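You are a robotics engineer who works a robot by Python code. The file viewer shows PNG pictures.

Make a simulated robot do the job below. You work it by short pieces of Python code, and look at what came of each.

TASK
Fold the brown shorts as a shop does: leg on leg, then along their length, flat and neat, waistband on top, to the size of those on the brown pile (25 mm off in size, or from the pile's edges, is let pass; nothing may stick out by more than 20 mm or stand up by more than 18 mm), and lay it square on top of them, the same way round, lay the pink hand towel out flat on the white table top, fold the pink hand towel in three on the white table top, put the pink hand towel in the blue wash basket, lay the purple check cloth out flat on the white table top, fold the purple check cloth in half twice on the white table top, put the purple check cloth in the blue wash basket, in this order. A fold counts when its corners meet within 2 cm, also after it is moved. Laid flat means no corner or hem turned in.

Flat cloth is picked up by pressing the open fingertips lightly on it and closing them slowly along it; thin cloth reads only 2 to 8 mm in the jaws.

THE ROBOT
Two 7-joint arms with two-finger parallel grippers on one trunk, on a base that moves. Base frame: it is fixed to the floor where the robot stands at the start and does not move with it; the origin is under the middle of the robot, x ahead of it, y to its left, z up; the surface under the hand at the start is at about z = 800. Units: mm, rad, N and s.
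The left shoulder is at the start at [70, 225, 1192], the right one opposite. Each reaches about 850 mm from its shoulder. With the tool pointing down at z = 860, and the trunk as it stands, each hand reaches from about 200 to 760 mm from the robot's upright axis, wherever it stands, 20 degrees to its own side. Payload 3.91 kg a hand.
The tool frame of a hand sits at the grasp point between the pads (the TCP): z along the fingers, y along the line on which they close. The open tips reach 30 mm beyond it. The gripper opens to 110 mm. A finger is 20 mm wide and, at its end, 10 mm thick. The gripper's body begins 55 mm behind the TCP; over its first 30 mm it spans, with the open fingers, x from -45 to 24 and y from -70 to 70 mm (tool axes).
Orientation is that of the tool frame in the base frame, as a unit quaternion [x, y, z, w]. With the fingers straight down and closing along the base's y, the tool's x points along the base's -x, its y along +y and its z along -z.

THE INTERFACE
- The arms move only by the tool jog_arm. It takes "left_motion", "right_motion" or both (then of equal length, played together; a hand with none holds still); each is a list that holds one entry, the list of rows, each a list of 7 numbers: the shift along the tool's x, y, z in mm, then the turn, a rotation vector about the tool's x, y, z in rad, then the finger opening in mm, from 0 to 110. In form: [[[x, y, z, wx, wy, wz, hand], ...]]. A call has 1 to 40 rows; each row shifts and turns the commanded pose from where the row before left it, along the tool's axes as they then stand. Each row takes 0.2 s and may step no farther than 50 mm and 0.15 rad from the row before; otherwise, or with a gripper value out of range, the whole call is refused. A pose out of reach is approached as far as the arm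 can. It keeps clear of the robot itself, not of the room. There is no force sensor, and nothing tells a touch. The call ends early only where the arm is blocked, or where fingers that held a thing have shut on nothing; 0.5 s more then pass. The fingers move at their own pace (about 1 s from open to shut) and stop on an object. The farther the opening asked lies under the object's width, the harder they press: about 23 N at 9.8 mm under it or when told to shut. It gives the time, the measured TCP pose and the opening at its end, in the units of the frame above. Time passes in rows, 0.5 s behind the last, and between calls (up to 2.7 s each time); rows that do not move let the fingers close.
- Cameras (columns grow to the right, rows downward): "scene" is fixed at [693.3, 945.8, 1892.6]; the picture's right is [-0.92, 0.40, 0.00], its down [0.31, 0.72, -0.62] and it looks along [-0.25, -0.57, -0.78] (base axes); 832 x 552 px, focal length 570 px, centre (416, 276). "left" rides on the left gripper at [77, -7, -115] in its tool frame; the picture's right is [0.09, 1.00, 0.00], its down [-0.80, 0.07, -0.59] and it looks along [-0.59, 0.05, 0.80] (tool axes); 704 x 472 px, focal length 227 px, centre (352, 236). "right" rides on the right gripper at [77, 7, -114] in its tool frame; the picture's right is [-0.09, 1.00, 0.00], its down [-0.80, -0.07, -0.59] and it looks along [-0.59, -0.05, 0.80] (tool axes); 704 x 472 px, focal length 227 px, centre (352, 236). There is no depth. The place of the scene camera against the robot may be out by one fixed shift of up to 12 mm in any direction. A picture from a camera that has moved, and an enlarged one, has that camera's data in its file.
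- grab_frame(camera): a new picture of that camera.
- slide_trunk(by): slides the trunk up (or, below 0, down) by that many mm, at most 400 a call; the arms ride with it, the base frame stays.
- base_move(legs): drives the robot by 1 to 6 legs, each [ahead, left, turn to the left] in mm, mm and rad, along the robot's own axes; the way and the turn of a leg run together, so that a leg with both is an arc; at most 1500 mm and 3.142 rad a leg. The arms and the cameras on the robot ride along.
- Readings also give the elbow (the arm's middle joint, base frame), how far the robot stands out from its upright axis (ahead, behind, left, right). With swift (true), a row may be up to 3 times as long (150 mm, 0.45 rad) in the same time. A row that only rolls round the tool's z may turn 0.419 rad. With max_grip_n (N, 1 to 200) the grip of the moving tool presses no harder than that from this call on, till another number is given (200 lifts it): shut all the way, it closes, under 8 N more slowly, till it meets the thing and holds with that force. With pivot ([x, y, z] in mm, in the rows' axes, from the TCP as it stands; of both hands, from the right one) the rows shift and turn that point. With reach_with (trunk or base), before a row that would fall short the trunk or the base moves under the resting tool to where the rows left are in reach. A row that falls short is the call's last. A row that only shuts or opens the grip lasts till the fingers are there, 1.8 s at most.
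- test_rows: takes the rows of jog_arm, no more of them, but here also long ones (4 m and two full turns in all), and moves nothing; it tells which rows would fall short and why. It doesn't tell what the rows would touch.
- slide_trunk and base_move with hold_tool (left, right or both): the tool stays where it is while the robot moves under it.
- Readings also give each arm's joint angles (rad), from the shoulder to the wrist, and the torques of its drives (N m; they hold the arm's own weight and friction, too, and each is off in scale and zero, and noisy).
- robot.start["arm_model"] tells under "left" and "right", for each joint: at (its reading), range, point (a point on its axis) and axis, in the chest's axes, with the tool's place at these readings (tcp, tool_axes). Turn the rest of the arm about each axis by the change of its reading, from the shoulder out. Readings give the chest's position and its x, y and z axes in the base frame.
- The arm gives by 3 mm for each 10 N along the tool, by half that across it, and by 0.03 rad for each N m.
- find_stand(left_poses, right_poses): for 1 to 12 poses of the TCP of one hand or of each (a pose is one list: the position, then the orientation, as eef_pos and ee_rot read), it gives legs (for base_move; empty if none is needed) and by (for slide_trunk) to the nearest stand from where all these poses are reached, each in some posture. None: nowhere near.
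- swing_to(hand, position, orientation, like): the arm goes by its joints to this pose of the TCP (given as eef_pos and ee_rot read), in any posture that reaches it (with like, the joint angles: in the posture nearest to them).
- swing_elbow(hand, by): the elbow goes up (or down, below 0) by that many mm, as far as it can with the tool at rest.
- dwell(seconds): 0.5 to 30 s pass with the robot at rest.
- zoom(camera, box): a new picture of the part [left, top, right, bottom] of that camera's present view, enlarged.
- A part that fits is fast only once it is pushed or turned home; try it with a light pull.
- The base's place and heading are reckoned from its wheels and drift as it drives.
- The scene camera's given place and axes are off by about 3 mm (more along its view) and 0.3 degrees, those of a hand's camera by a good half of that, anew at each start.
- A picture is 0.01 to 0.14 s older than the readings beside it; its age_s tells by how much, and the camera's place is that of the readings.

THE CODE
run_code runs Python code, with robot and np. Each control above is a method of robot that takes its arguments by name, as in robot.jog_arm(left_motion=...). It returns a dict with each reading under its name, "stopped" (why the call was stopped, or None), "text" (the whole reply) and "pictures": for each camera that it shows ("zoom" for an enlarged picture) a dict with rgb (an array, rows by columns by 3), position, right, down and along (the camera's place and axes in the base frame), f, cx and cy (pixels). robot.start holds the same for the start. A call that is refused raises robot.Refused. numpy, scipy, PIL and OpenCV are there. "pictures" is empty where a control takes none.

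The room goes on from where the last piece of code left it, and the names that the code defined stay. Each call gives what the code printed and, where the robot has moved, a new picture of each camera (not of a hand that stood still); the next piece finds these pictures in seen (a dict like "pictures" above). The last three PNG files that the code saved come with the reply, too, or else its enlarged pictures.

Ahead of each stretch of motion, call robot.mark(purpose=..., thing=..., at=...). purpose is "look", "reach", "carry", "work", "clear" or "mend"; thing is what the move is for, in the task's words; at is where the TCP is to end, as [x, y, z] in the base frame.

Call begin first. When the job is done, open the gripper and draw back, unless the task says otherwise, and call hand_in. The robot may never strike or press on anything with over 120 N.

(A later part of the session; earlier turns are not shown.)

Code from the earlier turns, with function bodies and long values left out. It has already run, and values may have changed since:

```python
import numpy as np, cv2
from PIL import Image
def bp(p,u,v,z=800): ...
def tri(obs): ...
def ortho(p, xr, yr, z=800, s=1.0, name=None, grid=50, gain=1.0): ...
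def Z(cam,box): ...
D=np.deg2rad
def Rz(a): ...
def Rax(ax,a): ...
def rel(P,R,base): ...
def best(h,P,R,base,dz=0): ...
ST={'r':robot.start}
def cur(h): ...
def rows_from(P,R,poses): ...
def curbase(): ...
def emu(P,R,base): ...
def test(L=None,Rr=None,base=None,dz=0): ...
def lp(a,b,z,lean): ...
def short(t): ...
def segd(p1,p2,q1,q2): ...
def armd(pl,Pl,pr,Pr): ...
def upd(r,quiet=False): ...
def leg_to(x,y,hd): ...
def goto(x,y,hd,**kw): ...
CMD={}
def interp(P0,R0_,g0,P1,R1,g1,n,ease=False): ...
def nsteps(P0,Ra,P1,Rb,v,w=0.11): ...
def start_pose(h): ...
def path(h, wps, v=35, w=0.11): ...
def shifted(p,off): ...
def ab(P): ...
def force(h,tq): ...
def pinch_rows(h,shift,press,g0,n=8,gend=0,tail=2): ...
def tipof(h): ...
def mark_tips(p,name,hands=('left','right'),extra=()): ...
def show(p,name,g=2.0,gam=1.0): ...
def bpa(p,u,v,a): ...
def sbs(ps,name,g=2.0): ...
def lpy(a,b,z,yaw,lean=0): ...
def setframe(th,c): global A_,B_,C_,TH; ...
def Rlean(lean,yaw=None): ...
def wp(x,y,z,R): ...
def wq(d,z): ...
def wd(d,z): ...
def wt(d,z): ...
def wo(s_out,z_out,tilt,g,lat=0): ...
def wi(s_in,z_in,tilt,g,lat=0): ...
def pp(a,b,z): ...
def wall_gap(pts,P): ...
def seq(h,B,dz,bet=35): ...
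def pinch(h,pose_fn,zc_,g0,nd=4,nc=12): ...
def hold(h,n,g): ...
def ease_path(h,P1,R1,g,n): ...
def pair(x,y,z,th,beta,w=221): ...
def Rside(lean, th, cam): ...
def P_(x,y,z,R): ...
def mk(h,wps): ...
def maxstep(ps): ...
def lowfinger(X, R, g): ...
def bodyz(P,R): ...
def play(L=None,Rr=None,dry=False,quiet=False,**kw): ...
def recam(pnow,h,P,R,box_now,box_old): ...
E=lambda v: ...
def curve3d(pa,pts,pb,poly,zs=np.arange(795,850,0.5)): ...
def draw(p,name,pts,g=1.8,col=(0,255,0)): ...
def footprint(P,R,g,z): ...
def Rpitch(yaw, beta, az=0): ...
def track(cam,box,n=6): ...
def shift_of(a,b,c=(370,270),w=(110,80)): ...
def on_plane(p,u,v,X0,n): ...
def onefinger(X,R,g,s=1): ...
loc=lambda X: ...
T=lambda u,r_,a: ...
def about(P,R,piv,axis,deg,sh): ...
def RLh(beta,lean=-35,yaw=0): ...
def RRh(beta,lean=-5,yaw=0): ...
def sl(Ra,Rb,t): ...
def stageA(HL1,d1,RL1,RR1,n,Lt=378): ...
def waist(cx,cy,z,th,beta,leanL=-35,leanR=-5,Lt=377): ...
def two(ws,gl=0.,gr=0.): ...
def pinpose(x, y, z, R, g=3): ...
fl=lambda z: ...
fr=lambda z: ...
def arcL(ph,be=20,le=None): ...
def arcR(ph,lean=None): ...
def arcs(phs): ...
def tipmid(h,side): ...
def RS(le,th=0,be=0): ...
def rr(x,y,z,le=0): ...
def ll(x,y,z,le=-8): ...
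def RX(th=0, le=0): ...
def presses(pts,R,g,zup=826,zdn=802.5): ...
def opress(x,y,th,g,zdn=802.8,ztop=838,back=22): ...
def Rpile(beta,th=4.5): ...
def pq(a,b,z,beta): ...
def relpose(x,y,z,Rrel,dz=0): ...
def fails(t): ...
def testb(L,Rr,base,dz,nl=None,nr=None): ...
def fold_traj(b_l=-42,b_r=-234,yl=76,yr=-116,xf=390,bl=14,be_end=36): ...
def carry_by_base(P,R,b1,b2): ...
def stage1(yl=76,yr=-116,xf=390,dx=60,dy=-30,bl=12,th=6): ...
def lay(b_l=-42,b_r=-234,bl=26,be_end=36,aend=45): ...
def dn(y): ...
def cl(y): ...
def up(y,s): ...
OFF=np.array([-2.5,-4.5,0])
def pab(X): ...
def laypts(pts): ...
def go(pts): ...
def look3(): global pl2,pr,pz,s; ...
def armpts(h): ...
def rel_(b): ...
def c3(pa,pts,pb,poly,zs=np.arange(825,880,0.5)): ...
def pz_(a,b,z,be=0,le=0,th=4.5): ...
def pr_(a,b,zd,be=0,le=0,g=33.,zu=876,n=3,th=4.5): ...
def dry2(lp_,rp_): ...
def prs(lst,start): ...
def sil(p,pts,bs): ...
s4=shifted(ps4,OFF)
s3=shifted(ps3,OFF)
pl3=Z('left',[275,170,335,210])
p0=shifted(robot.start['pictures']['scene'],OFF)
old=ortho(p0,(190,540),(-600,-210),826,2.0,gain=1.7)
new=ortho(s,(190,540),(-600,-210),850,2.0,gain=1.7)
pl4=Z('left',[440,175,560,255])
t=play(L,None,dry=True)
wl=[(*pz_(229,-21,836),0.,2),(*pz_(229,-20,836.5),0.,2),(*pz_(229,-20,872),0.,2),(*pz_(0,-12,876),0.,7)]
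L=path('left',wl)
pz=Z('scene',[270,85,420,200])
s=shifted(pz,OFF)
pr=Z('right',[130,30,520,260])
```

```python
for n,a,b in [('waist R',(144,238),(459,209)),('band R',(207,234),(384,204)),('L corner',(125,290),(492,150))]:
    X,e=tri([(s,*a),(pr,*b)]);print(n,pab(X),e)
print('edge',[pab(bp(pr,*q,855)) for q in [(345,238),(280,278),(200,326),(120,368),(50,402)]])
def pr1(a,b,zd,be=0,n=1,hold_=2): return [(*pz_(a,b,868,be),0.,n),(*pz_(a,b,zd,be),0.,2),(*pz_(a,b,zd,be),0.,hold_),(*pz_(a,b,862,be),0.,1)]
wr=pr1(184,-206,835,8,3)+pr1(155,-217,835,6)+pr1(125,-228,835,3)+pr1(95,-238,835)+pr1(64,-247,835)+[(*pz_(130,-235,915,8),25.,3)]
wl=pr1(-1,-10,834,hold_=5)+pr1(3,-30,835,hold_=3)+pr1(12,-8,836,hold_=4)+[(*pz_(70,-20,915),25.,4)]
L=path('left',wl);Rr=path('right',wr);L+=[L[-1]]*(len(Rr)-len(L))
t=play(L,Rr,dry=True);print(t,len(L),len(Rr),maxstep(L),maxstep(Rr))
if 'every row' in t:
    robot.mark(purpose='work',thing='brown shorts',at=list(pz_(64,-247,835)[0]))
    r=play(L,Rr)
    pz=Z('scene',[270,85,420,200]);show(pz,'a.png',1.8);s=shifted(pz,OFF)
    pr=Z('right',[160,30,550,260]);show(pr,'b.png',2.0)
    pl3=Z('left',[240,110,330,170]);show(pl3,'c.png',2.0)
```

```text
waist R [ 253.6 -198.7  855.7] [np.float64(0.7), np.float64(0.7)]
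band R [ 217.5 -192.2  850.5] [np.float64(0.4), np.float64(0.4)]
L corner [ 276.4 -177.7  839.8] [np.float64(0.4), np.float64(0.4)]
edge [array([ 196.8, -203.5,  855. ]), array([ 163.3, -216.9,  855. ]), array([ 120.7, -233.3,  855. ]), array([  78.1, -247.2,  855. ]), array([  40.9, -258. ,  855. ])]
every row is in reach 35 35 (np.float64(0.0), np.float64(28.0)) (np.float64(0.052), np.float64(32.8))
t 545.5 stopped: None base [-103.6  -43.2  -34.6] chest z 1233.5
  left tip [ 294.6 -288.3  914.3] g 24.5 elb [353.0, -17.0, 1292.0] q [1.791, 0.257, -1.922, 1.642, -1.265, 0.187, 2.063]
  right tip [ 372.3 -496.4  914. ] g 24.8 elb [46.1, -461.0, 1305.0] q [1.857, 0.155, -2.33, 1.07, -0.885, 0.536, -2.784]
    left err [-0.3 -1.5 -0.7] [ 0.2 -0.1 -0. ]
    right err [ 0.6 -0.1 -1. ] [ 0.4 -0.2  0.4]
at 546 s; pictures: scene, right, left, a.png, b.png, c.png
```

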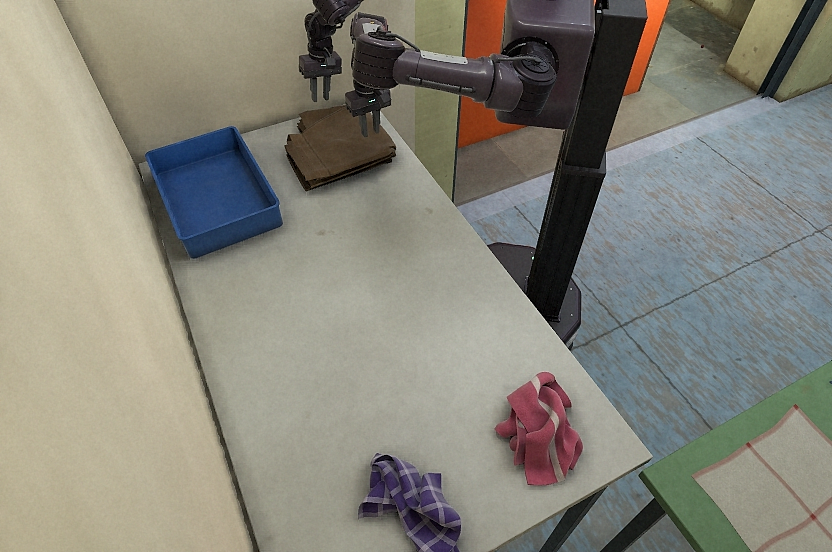

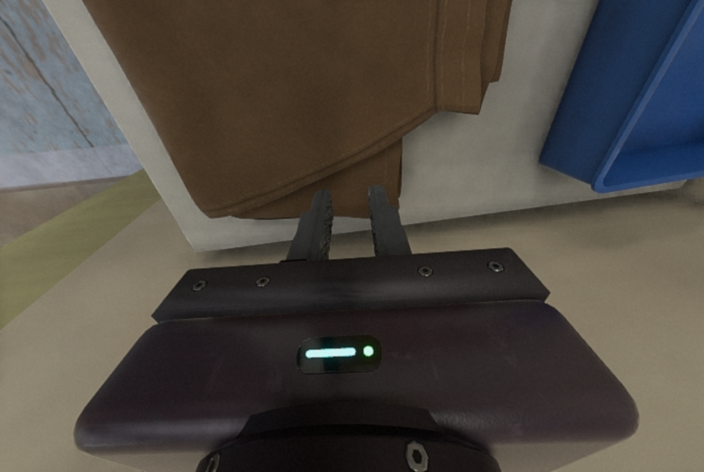

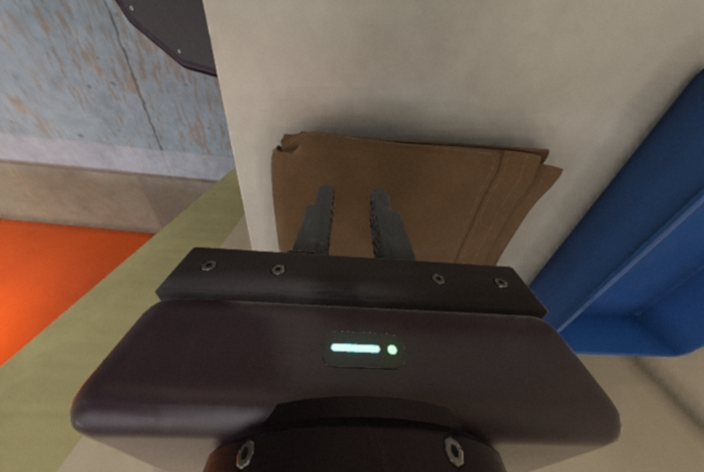

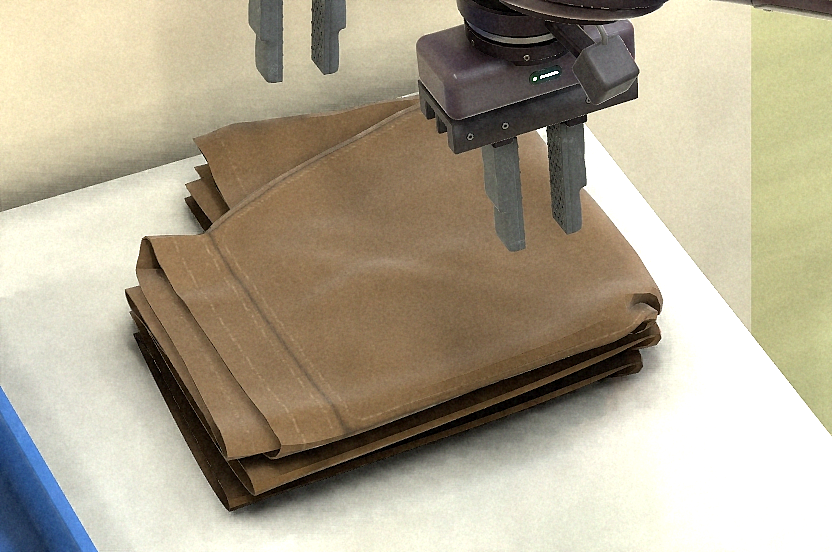

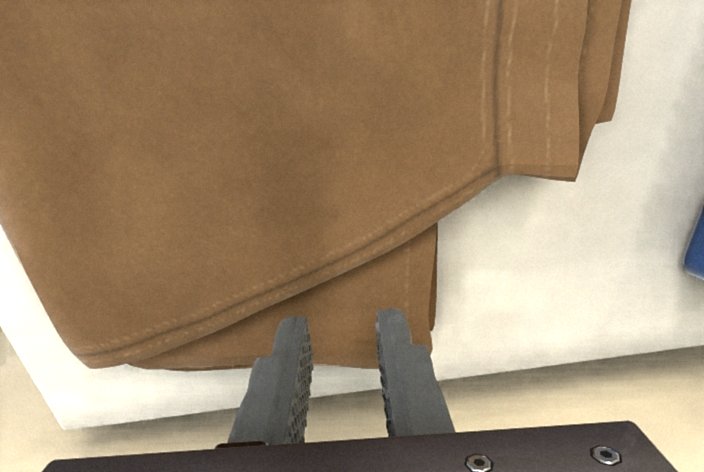

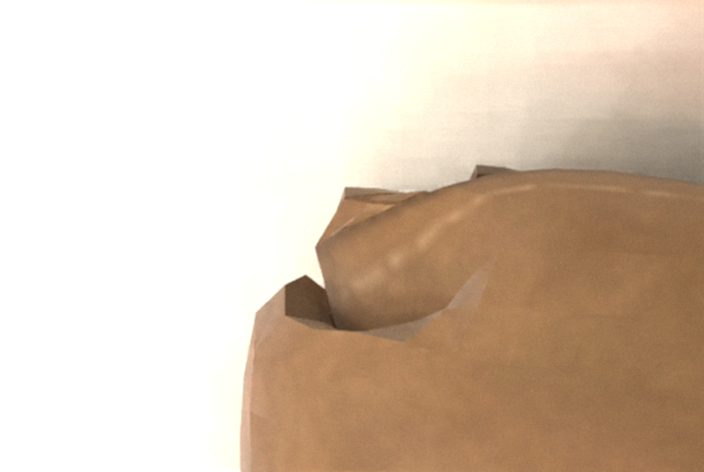

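```python
ps4=Z('scene',[282,100,362,153]);show(ps4,'a.png',2.0);s4=shifted(ps4,OFF)
ps3=Z('scene',[360,130,405,166]);show(ps3,'b.png',2.0);s3=shifted(ps3,OFF)
pr4=Z('right',[260,90,490,230]);show(pr4,'c.png',2.0)
```

```text
at 546 s; pictures: a.png, b.png, c.png
```

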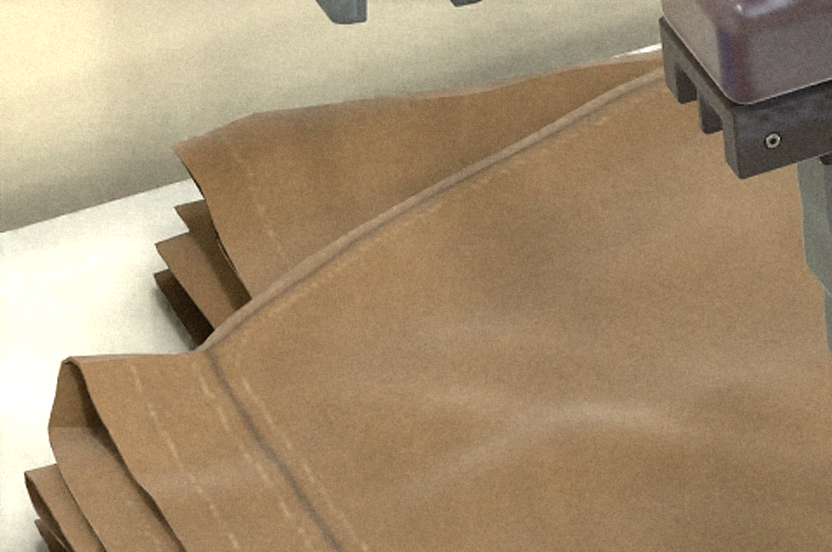

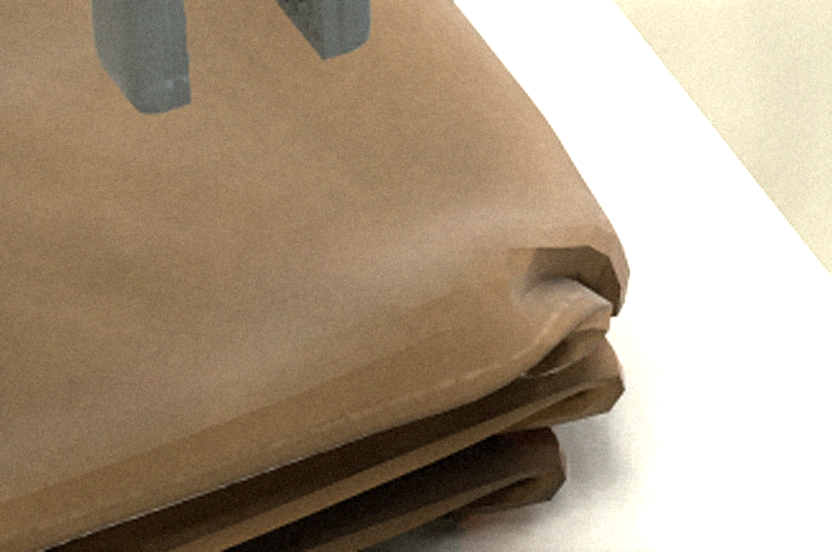

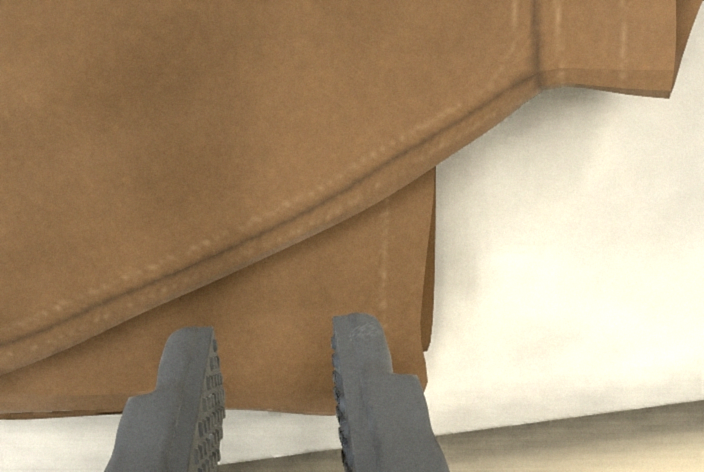

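```python
c3(pr4,[(530,75),(470,112),(400,155),(320,203),(240,243),(160,277),(80,308),(10,340)],s4,[(211,349),(235,327),(270,300),(310,272),(360,240),(420,203),(480,171),(540,142),(600,110),(660,76)])
for n,a,b in [('waist R',(76,358),(671,85)),('band',(211,350),(539,73)),('pile hem',(154,244),(429,349))]:
    X,e=tri([(s4,*a),(pr4,*b)]);print(n,pab(X),e)
for n,a,b in [('top',(537,250),(405,340)),('2',(588,245),(338,329)),('3',(609,258),(286,314)),('4',(620,290),(305,276)),('bunch',(610,308),(316,248))]:
    X,e=tri([(s3,*a),(pl3,*b)]);print(n,pab(X),e)
```

```text
(530, 75) [ 213.2 -189.3  853.5] 0.1
(470, 112) [ 195.7 -196.2  856.5] 0.5
(400, 155) [ 176.2 -205.   856.5] 0.3
(320, 203) [ 153.2 -215.6  855. ] 0.6
(240, 243) [ 128.9 -224.1  855. ] 0.5
(160, 277) [ 104.1 -231.3  854. ] 0.5
(80, 308) [  79.  -237.1  855. ] 0.2
(10, 340) [  56.1 -244.1  855. ] 0.3
waist R [ 252.1 -195.1  858.6] [np.float64(0.0), np.float64(0.0)]
band [ 215.8 -189.   852.6] [np.float64(0.4), np.float64(0.4)]
pile hem [ 200.8 -287.2  818.6] [np.float64(0.8), np.float64(0.8)]
top [ 16.7  -6.9 860.4] [np.float64(1.3), np.float64(1.3)]
2 [  7.7  -6.7 858.1] [np.float64(0.1), np.float64(0.1)]
3 [  1.8  -7.4 852.8] [np.float64(1.3), np.float64(1.3)]
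4 [  2.   -4.5 847.2] [np.float64(0.5), np.float64(0.5)]
bunch [  4.3  -1.8 846.1] [np.float64(1.6), np.float64(1.6)]
at 546 s; pictures: none, as the robot has not moved
```

```python
pt=Z('scene',[470,360,610,495]);show(pt,'a.png',1.3)
pc=Z('scene',[345,440,480,552]);show(pc,'b.png',1.3)
full=robot.grab_frame(camera='scene')['pictures']['scene']
ortho(shifted(full,OFF),(80,950),(-300,820),800,0.9,'c.png',gain=1.3);print(pt['rgb'].shape)
```

```text
(552, 832, 3)
at 546 s; pictures: a.png, b.png, c.png
```

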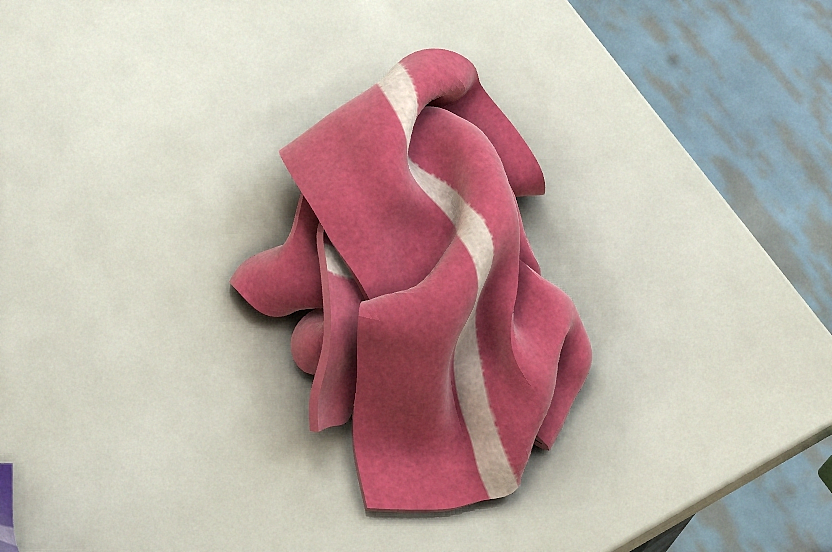

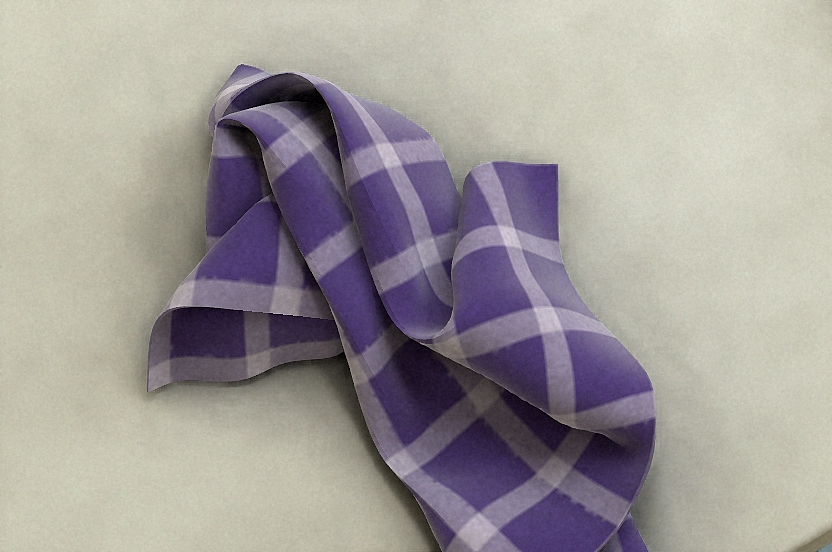

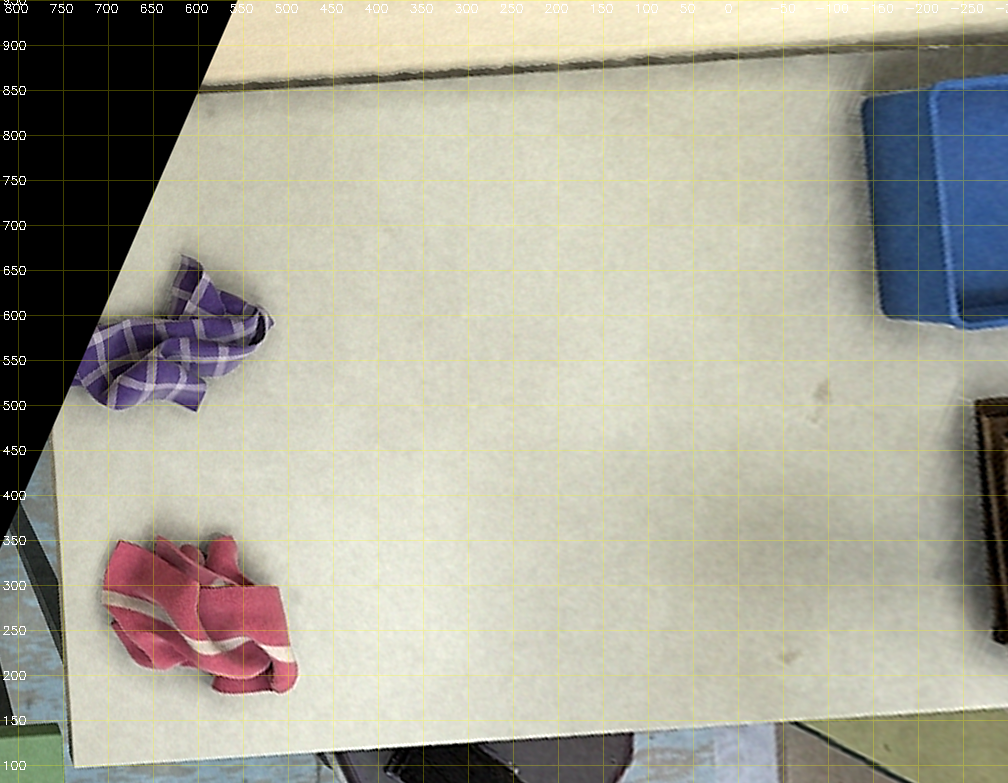

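```python
sp_=shifted(pt,OFF)
for z in (805,820,835): print(z,bp(sp_,280,150,z).round(0),bp(sp_,366,508,z).round(0))
def RP(th,be=0,le=0): # closing along heading th, camera on the left; be>0 fingers pitched forward; le>0 body to the right
    a=np.array([np.cos(D(th)),np.sin(D(th)),0]);return Rax(a,le)@Rpile(be,th)
Lq=[(*P_(345,680,900,RP(0)),50),(*P_(340,672,803,RP(-20)),50),(*P_(340,672,803,RP(-20,-25)),50)]
Rq=[(*P_(305,500,900,RP(0)),50),(*P_(300,520,820,RP(0)),50),(*P_(300,520,820,RP(0,-35)),50)]
for base in [(-20,390,25),(0,390,30),(20,390,35)]:
    print(base,testb(Lq,Rq,base,0,nl=[(*relpose(450,130,930,RP(0)),40,None)],nr=[(*relpose(450,-100,930,RP(0)),40,None)]))
```

```text
805 [299. 514. 805.] [351. 689. 805.]
820 [305. 520. 820.] [356. 693. 820.]
835 [310. 526. 835.] [361. 696. 835.]
(-20, 390, 25) {}
(0, 390, 30) {}
(20, 390, 35) {}
at 546 s; pictures: scene
```

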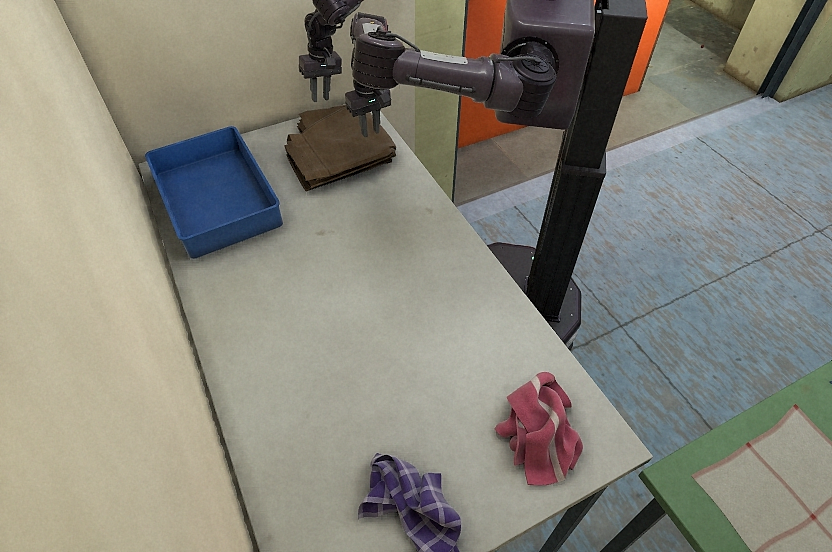

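```python
robot.mark(purpose='reach',thing='pink hand towel',at=[345,680,940])
goto(-20,390,25);CMD.clear()
L=ease_path('left',*P_(350,700,915,RP(-15)),50.,10);Rr=ease_path('right',*P_(305,480,925,RP(0)),50.,10)
t=play(L,Rr,dry=True);print(t,maxstep(L),maxstep(Rr))
if 'every row' in t:
    r=play(L,Rr)
    pt2=Z('scene',[470,360,610,495]);show(pt2,'a.png',1.3)
    pl=Z('left',[200,90,470,271]);show(pl,'b.png',1.5)
    pr=Z('right',[200,20,500,221]);show(pr,'c.png',1.5)
```

```text
t 548.7 stopped: None base [-23.4 393.4  24.1] chest z 1233.5
  left tip [391.9 606.5 914.2] g 24.5 elb [189.0, 799.0, 1291.0] q [1.791, 0.255, -1.922, 1.642, -1.264, 0.187, 2.063]
  right tip [610.3 565.  913.6] g 24.8 elb [410.0, 307.0, 1305.0] q [1.857, 0.155, -2.33, 1.07, -0.885, 0.536, -2.784]
every row is in reach (np.float64(0.169), np.float64(12.7)) (np.float64(0.139), np.float64(39.0))
Traceback (most recent call last):
  File "code268", line 6, in <module>
    r=play(L,Rr)
  File "code99", line 6, in play
    r=_play0(L,Rr,dry=dry,quiet=quiet,**kw)
  File "code17", line 21, in play
    r=robot.jog_arm(**args,**kw);upd(r,quiet)
Refused: row 4 steps farther than a row can; nothing moved
at 549 s; pictures: scene, right, left
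```

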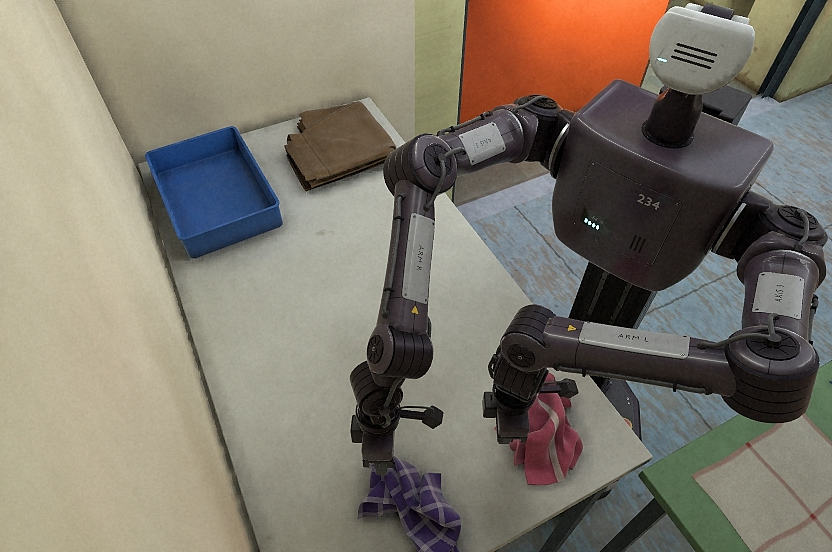

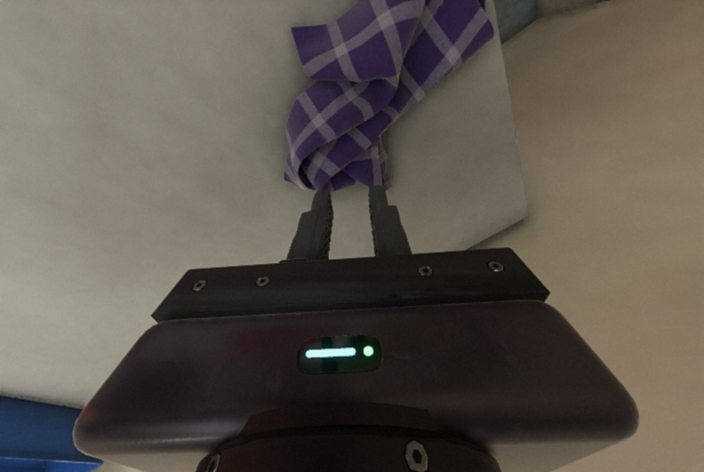

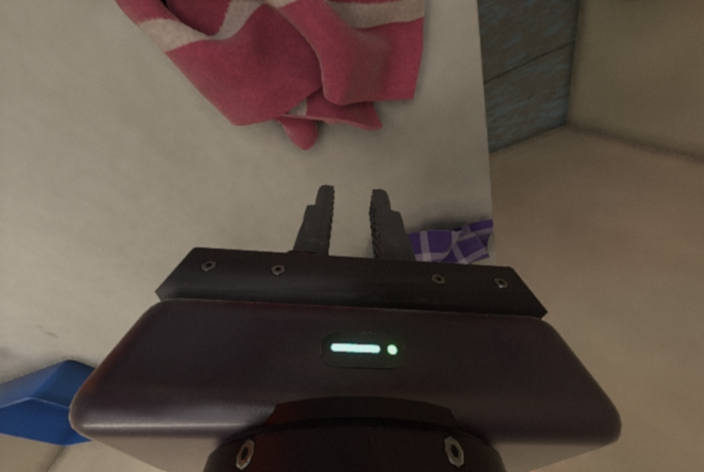

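```python
pl=Z('left',[200,0,460,174]);show(pl,'a.png',1.6)
pr_purple=Z('right',[260,0,520,200]);show(pr_purple,'b.png',1.6)
pzz=Z('scene',[345,400,545,485]);mark_tips(shifted(pzz,OFF),'c.png')
```

```text
at 549 s; pictures: a.png, b.png, c.png
```

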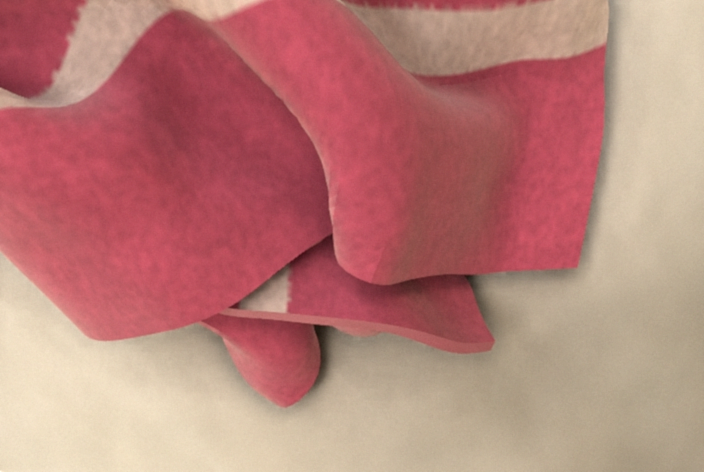

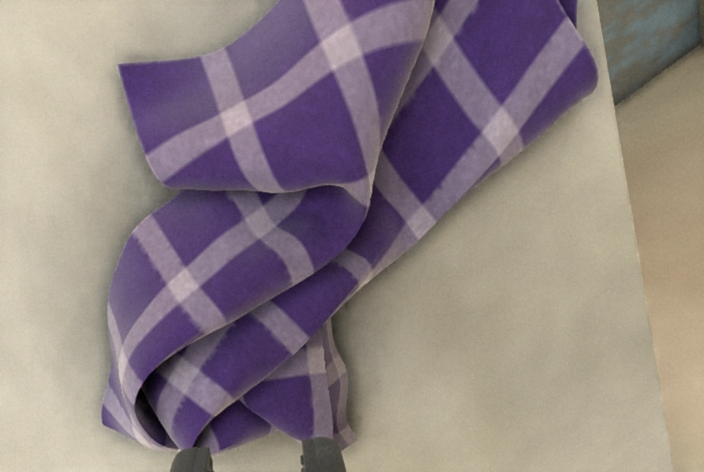

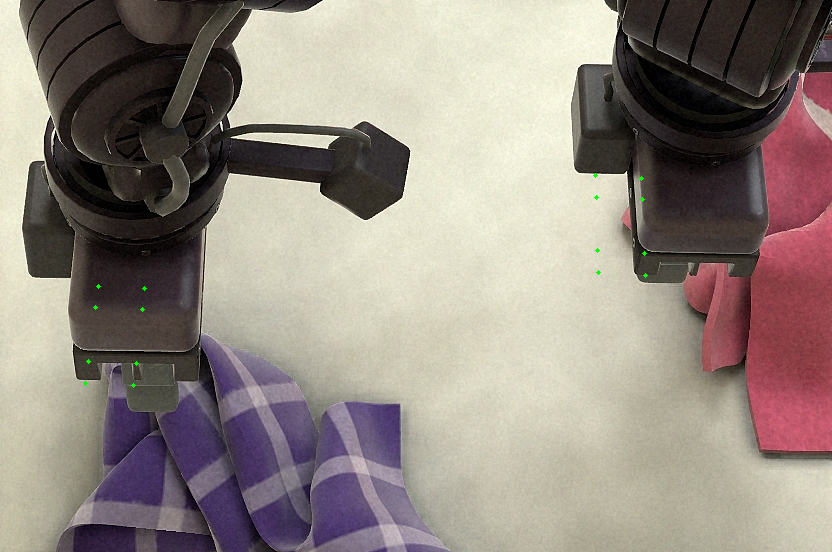

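```python
def tipout(h,d):
    P,R=cur(h);g=ST['r'][h+'_gripper_width']/2
    c=[P+R@np.array([0,sy*(g+9),29]) for sy in(-1,1)]
    return max(c,key=lambda q:q@np.array(d))
for h,uv in (('right',(152,411)),('left',(662,283))):
    X=tipout(h,[0.5,0.86,0]);print(h,X,X-bp(pzz,*uv,X[2]))
print('corner2',bp(pl,577,267,805)-bp(pt,366,508,805))
print('purple',[bp(pr_purple,120,64,z)-bp(pc,557,165,z) for z in (802,815,830)])
print('purple tip',[bp(pr_purple,103,422,z)-bp(pc,243,65,z) for z in (802,815)])
```

```text
right [619.65 583.8  917.67] [  8.96 -23.02   0.  ]
left [401.41 625.45 915.23] [ 10.67 -16.04   0.  ]
corner2 [  8.29 -11.58   0.  ]
purple [array([  7.48, -17.52,   0.  ]), array([  6.88, -21.82,   0.  ]), array([  6.19, -26.79,   0.  ])]
purple tip [array([  4.64, -22.12,   0.  ]), array([  0.38, -22.85,   0.  ])]
at 549 s; pictures: none, as the robot has not moved
```

```python
CAL=dict(R=np.eye(3),t=np.zeros(3))
def fitcal(pairs):
    # pairs: (scene xy, wheel-frame xy)
    A=np.array([p[0][:2] for p in pairs],float);B=np.array([p[1][:2] for p in pairs],float)
    a=A-A.mean(0);b=B-B.mean(0);th=np.arctan2((a[:,0]*b[:,1]-a[:,1]*b[:,0]).sum(),(a*b).sum())
    R=Rz(np.rad2deg(th));t=np.r_[B.mean(0)-R[:2,:2]@A.mean(0),0];CAL.update(R=R,t=t)
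    print('turn',np.rad2deg(th).round(2),'res',(B-(A@R[:2,:2].T+t[:2])).round(1).tolist())
def sh(p):
    q=dict(p);R=CAL['R'];q['position']=R@np.array(p['position'])+CAL['t']
    for k in('right','down','along'):q[k]=R@np.array(p[k])
    return q
def S2O(X): X=np.array(list(X)+[0]*(3-len(X)),float);return CAL['R']@X+CAL['t']
prs_=[]
for h,uv in (('right',(152,411)),('left',(662,283))):
    X=tipout(h,[0.5,0.86,0]);prs_.append((bp(pzz,*uv,X[2]),X))
prs_+=[(bp(pt,366,508,805),bp(pl,577,267,805)),(bp(pc,557,165,806),bp(pr_purple,120,64,806)),(bp(pc,243,65,803),bp(pr_purple,103,422,803))]
fitcal(prs_)
st=sh(pt)
for n,a,b in [('corner1',(280,152),(98,340)),('corner2',(366,508),(577,267)),('edge fold',(361,303),(365,282)),('stripe c2',(487,497),(606,45)),('corner3',(231,283),(287,406)),('corner4',(311,429),(493,343))]:
    print(n,tri([(st,*a),(pl,*b)]))
curve3d(pl,[(150,333),(210,315),(260,283),(330,237)],st,[(280,152),(305,200),(335,250),(367,298)],zs=np.arange(800,880,.5))
curve3d(pl,[(60,305),(10,258)],st,[(280,152),(330,113),(378,85)],zs=np.arange(800,880,.5))
curve3d(pl,[(530,270),(470,274),(420,279)],st,[(366,508),(357,470),(353,420),(357,360),(360,305)],zs=np.arange(800,880,.5))
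```

```text
turn -2.1 res [[1.4, -0.2], [1.7, -1.3], [-2.6, 1.9], [-0.4, -0.3], [-0.2, -0.1]]
corner1 (array([318.07, 520.55, 833.25]), [np.float64(1.6), np.float64(1.6)])
corner2 (array([363.33, 681.21, 803.77]), [np.float64(1.5), np.float64(1.5)])
edge fold (array([334.6 , 614.31, 864.99]), [np.float64(1.7), np.float64(1.7)])
stripe c2 (array([310.23, 701.47, 806.47]), [np.float64(1.9), np.float64(1.9)])
corner3 (array([366.18, 561.62, 807.79]), [np.float64(2.1), np.float64(2.1)])
corner4 (array([372.38, 644.12, 821.81]), [np.float64(2.4), np.float64(2.4)])
(150, 333) [323.  544.1 843.5] 0.0
(210, 315) [325.6 566.2 848. ] 0.2
(260, 283) [323.9 583.6 843. ] 0.3
(330, 237) [321.2 608.7 842. ] 9.0
(60, 305) [305.  514.6 827.5] 0.3
(10, 258) [289.5 513.7 836.5] 0.1
(530, 270) [357.6 667.  800. ] 2.7
(470, 274) [349.9 645.9 806.5] 0.2
(420, 279) [342.3 629.4 831. ] 0.2
at 549 s; pictures: none, as the robot has not moved
```

```python
R1=RP(-6,-42,8)
tip1=np.array([302.,536,836]);ax=R1[:,2]
pre=tip1-ax*52
RL2=RP(-20.7,-3)
Lq=[(*P_(350,745,900,RL2),40),(*P_(343,675,803,RL2),40)];Rq=[(*P_(*pre,R1),50),(*P_(*tip1,R1),50)]
L=path('left',[(*P_(365,740,900,RL2),40.,12)])
Rr=path('right',[(*P_(430,520,935,RP(28,-18,4)),40.,6),(*P_(*pre,R1),50.,6)])
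t=play(L,Rr,dry=True);print(t,maxstep(L),maxstep(Rr),pre)
print(play(L+[L[-1]],Rr+[(*P_(*tip1,R1),50.)],dry=True))
```

```text
every row is in reach (np.float64(0.122), np.float64(11.4)) (np.float64(0.126), np.float64(29.2)) [336.04 527.01 874.27]
every row is in reach
at 549 s; pictures: scene
```

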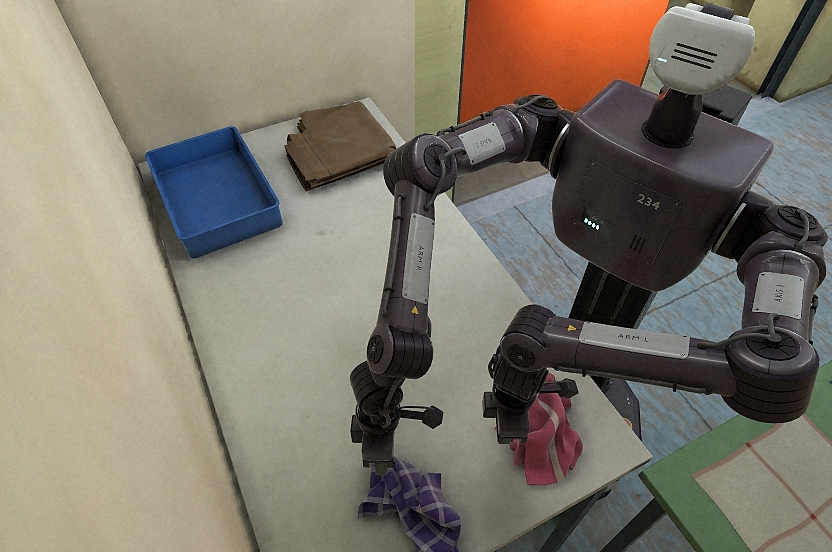

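```python
robot.mark(purpose='reach',thing='pink hand towel',at=list(P_(*tip1,R1)[0]))
r=play(L,Rr)
pr=Z('right',[200,90,470,271]);show(pr,'a.png',1.6)
pl=Z('left',[200,90,470,271]);show(pl,'b.png',1.6)
pt2=Z('scene',[470,360,610,495]);show(pt2,'c.png',1.3)
```

```text
t 551.6 stopped: None base [-23.5 393.8  24.2] chest z 1234.1
  left tip [363.9 742.6 900.2] g 38.9 elb [135.0, 849.0, 1316.0] q [1.916, 0.483, -2.189, 1.669, -1.14, 0.274, 0.354]
  right tip [335.2 529.2 874.7] g 50.0 elb [432.0, 215.0, 1212.0] q [1.511, 0.49, -1.892, 1.531, -1.091, 0.691, -1.585]
    left err [-1.2  2.6  0.2] [ 0.1 -0.2 -0.2]
    right err [-0.9  2.3  0.5] [-0.2 -0.   0.1]
at 552 s; pictures: scene, right, left, a.png, b.png, c.png
```

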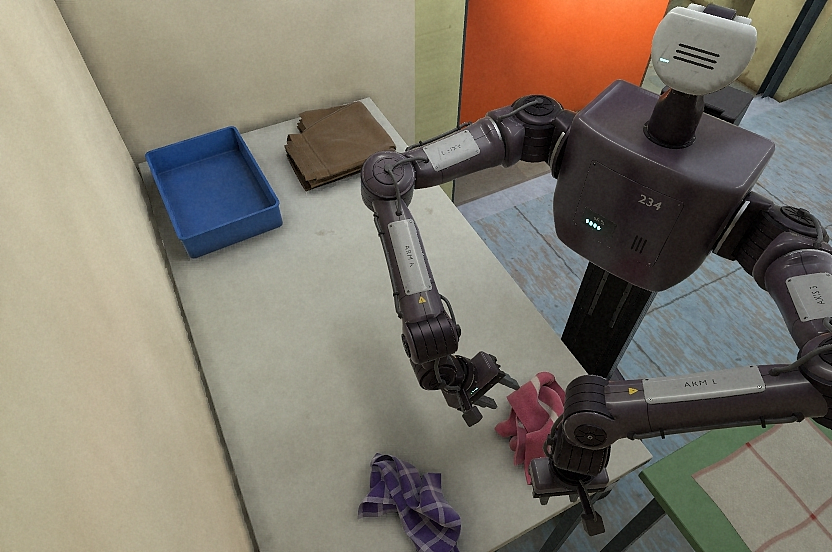

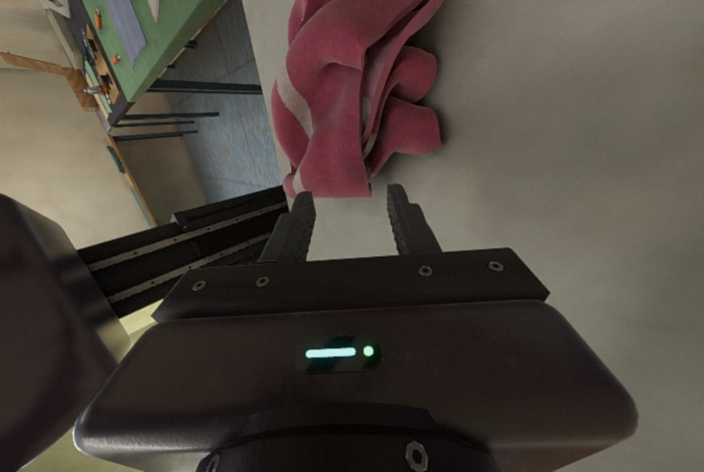

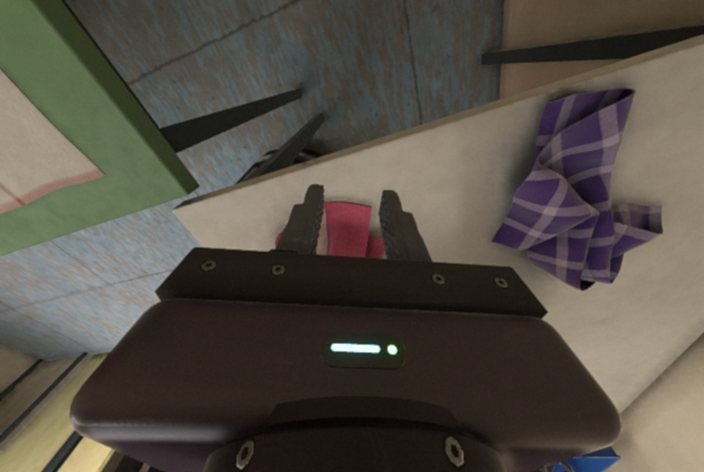

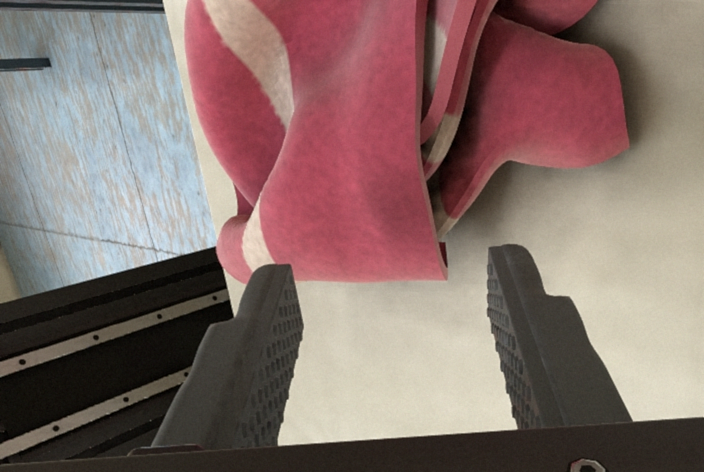

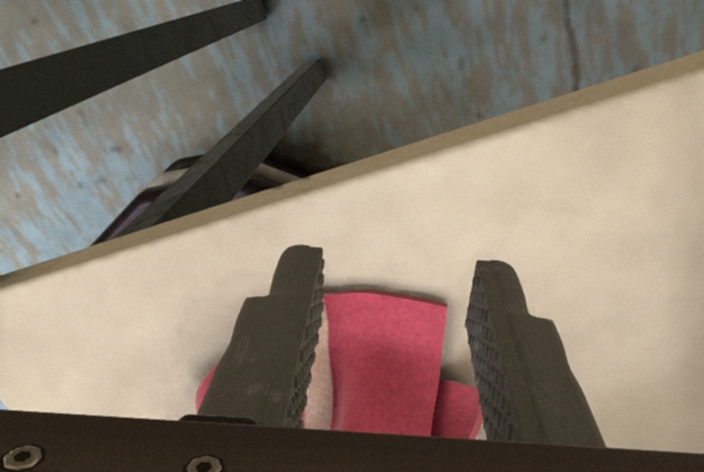

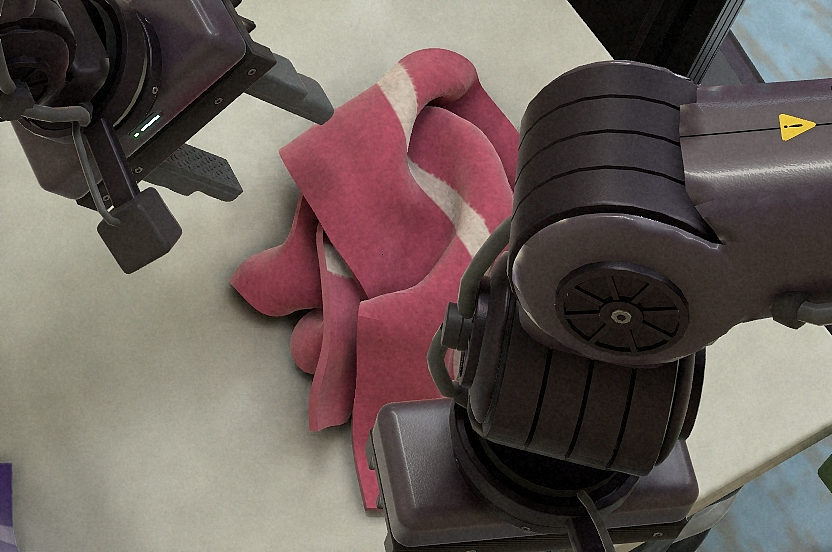

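```python
pl_purple=Z('left',[470,70,690,300]);show(pl_purple,'a.png',1.6);CALp=dict(CAL)
st=sh(pt)
print('corner1',tri([(st,280,153),(pr,445,279)]),'c3',tri([(st,231,283),(pr,628,147)]))
curve3d(pr,[(437,235),(425,180),(417,120),(415,60)],st,[(280,152),(305,200),(335,250),(367,298)],zs=np.arange(800,880,.5))
curve3d(pr,[(400,280),(340,281),(300,280)],st,[(280,152),(330,113),(378,85)],zs=np.arange(800,880,.5))
print('under');curve3d(pr,[(447,238),(470,205),(495,170)],st,[(302,195),(297,220),(285,245),(260,253),(231,283)],zs=np.arange(800,880,.5))
print('corner2',bp(pl,446,307,804.5),bp(pl,330,294,806),bp(pl,432,430,806))
P,R=P_(*tip1,R1)
draw_pts=[P+R@np.array([sx*10,sy*25,30]) for sx in(-1,1) for sy in(-1,1)];print(np.round(draw_pts))
```

```text
corner1 (array([315.58, 517.35, 827.64]), [np.float64(0.1), np.float64(0.1)]) c3 (array([365.72, 558.36, 802.79]), [np.float64(1.2), np.float64(1.2)])
(437, 235) [319.6 535.3 836. ] 0.3
(425, 180) [324.5 554.4 846.5] 0.4
(417, 120) [326.9 571.2 851.5] 0.3
(415, 60) [326.9 585.9 851. ] 0.2
(400, 280) [311.9 521.8 847. ] 0.1
(340, 281) [302.7 525.2 865.5] 0.1
(300, 280) [291.  525.6 872.5] 0.1
under
(447, 238) [313.  530.6 822.5] 18.0
(470, 205) [315.6 540.3 812. ] 0.1
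(495, 170) [330.2 553.4 818. ] 0.1
corner2 [364.65 683.33 804.5 ] [315.13 703.82 806.  ] [340.75 613.5  806.  ]
[[282. 526. 851.]
 [320. 527. 818.]
 [284. 545. 854.]
 [322. 546. 821.]]
at 552 s; pictures: a.png
```

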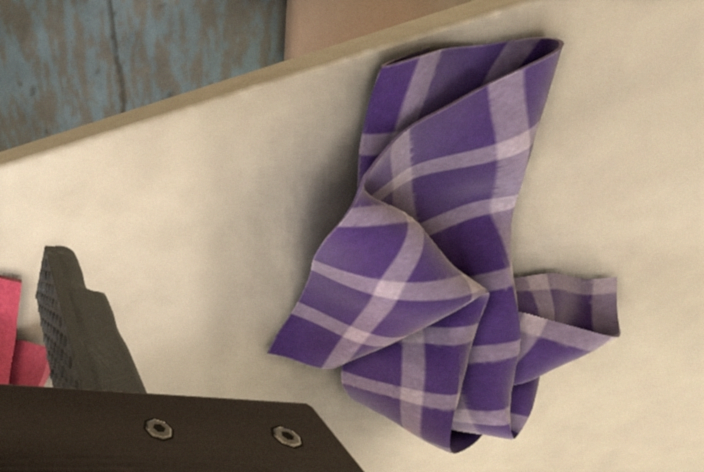

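```python
R1=RP(-6,-42,14);tip1=np.array([300.,531,834]);ax=R1[:,2]
Rr=path('right',[(*P_(*(tip1-ax*28),R1),42.,2),(*P_(*tip1,R1),42.,2),(*P_(*tip1,R1),0.,4),(*P_(*tip1,R1),0.,2),(*P_(308,522,862,RP(-6,-10,14)),0.,5)])
c2=np.array([364.3,682.6]);el=np.array([-0.925,0.38]);es=np.array([-0.35,-0.937]);q=c2+13.5*es+17*el
RL2=RP(-21.5,-3)
L=path('left',[(*P_(358,725,885,RL2),38.,8),(*P_(q[0],q[1]+8,850,RL2),38.,7)])
t=play(L,Rr,dry=True);print(t,maxstep(L),maxstep(Rr),q)
L2=path('left',[(*P_(358,725,885,RL2),38.,8),(*P_(q[0],q[1]+8,850,RL2),38.,7),(*P_(*q,802,RL2),38.,2)])
print(play(L2,Rr+[Rr[-1]]*2,dry=True))
if 'every row' in t:
    r=play(L,Rr)
    pr=Z('right',[230,90,470,251]);show(pr,'a.png',1.6)
    pl=Z('left',[200,90,470,271]);show(pl,'b.png',1.6)
```

```text
every row is in reach (np.float64(0.002), np.float64(7.9)) (np.float64(0.112), np.float64(14.0)) [343.85 676.41]
every row is in reach
t 555.0 stopped: None base [-23.5 393.8  24.2] chest z 1234.0
  left tip [342.1 687.3 850. ] g 38.9 elb [157.0, 838.0, 1286.0] q [1.796, 0.414, -2.164, 1.74, -1.089, 0.141, 0.497]
  right tip [306.7 524.3 862.3] g 10.4 elb [431.0, 185.0, 1219.0] q [1.534, 0.592, -1.854, 2.072, -1.026, -0.105, -1.22]
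    left err [-1.8  2.9  0. ] [-0.  -0.1  0.2]
    right err [-1.3  2.5  0.3] [-0.2 -0.   0.2]
at 555 s; pictures: scene, right, left, a.png, b.png
```

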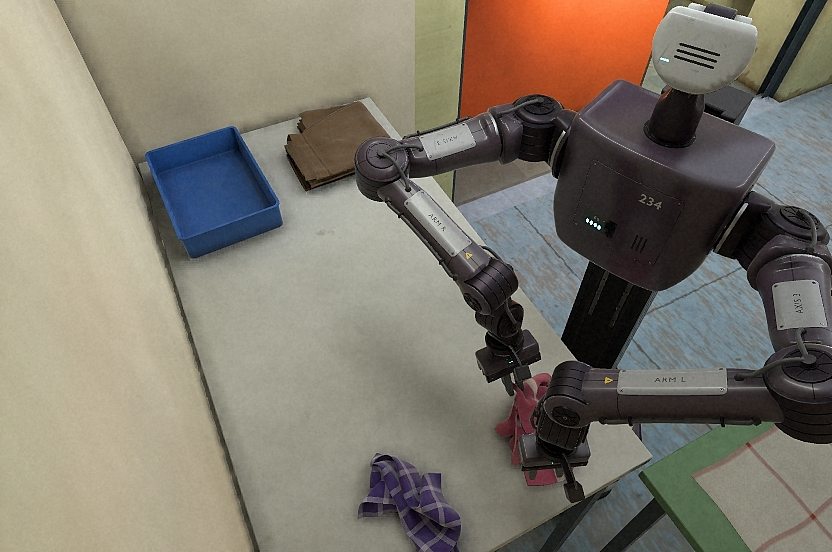

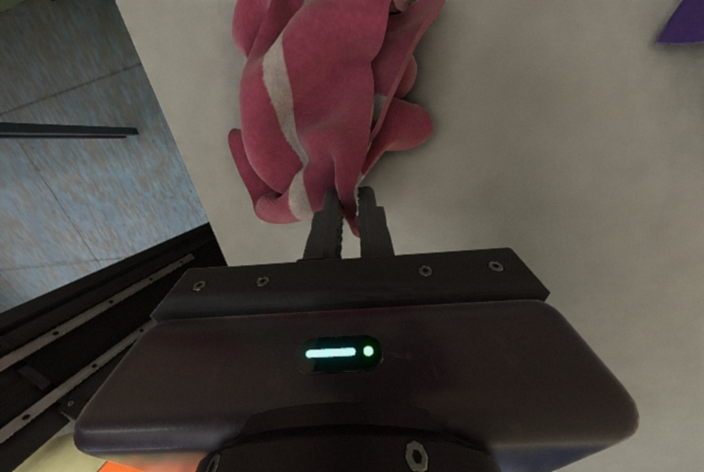

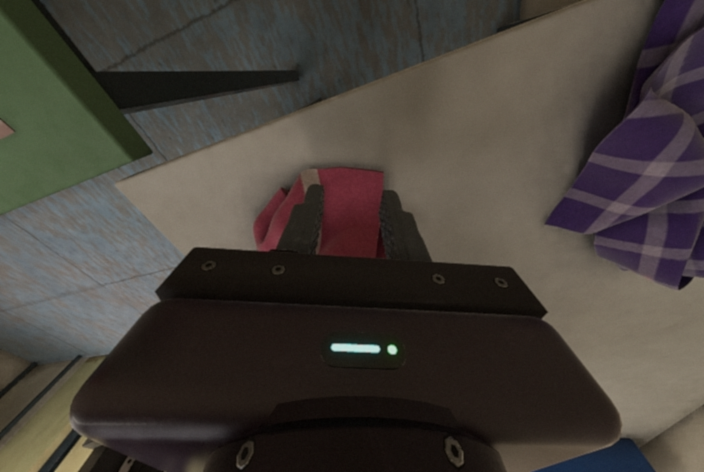

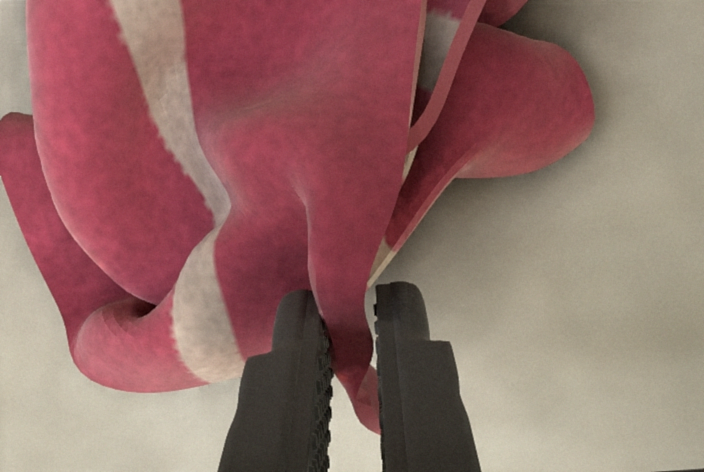

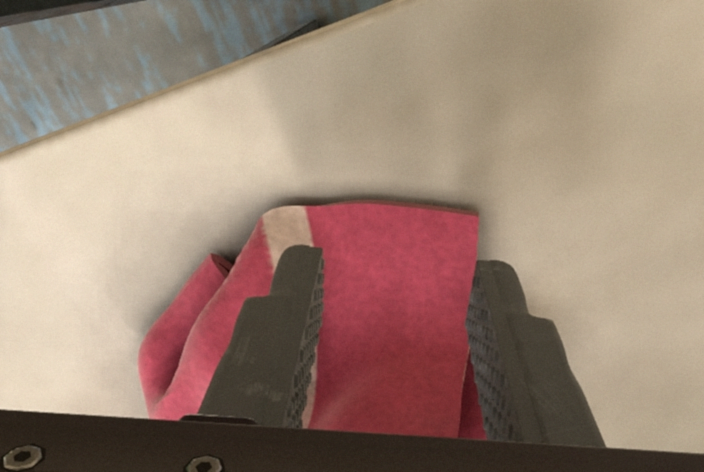

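```python
c2=bp(pl,478,215,804.5);print(c2,bp(pl,360,203,805),bp(pl,462,420,806))
q=c2[:2]+13*es+17.5*el-np.array([-1.8,2.9])
L=path('left',[(*P_(*q,812,RL2),38.,2),(*P_(*q,801.5,RL2),38.,2),(*P_(*q,801.5,RL2),38.,1),(*P_(*q,801.5,RL2),8.,7),(*P_(*q,802,RL2),0.,1),(*P_(*q,802,RL2),0.,2)])
r=play(L,None)
pl=Z('left',[270,130,430,237]);show(pl,'b.png',1.8)
```

```text
[366.07 686.12 804.5 ] [329.67 700.4  805.  ] [342.05 602.69 806.  ]
t 559.1 stopped: None base [-23.5 393.8  24.2] chest z 1234.7
  left tip [347.3 680.3 804.1] g 4.3 elb [174.0, 824.0, 1260.0] q [1.7, 0.346, -2.21, 1.648, -1.018, 0.093, 0.489]
  right tip [306.7 523.8 862.3] g 10.4 elb [431.0, 185.0, 1219.0] q [1.532, 0.592, -1.854, 2.068, -1.025, -0.103, -1.223]
    left err [0.1 2.4 2.1] [ 0.4 -0.1  0.2]
at 559 s; pictures: scene, left, b.png
```

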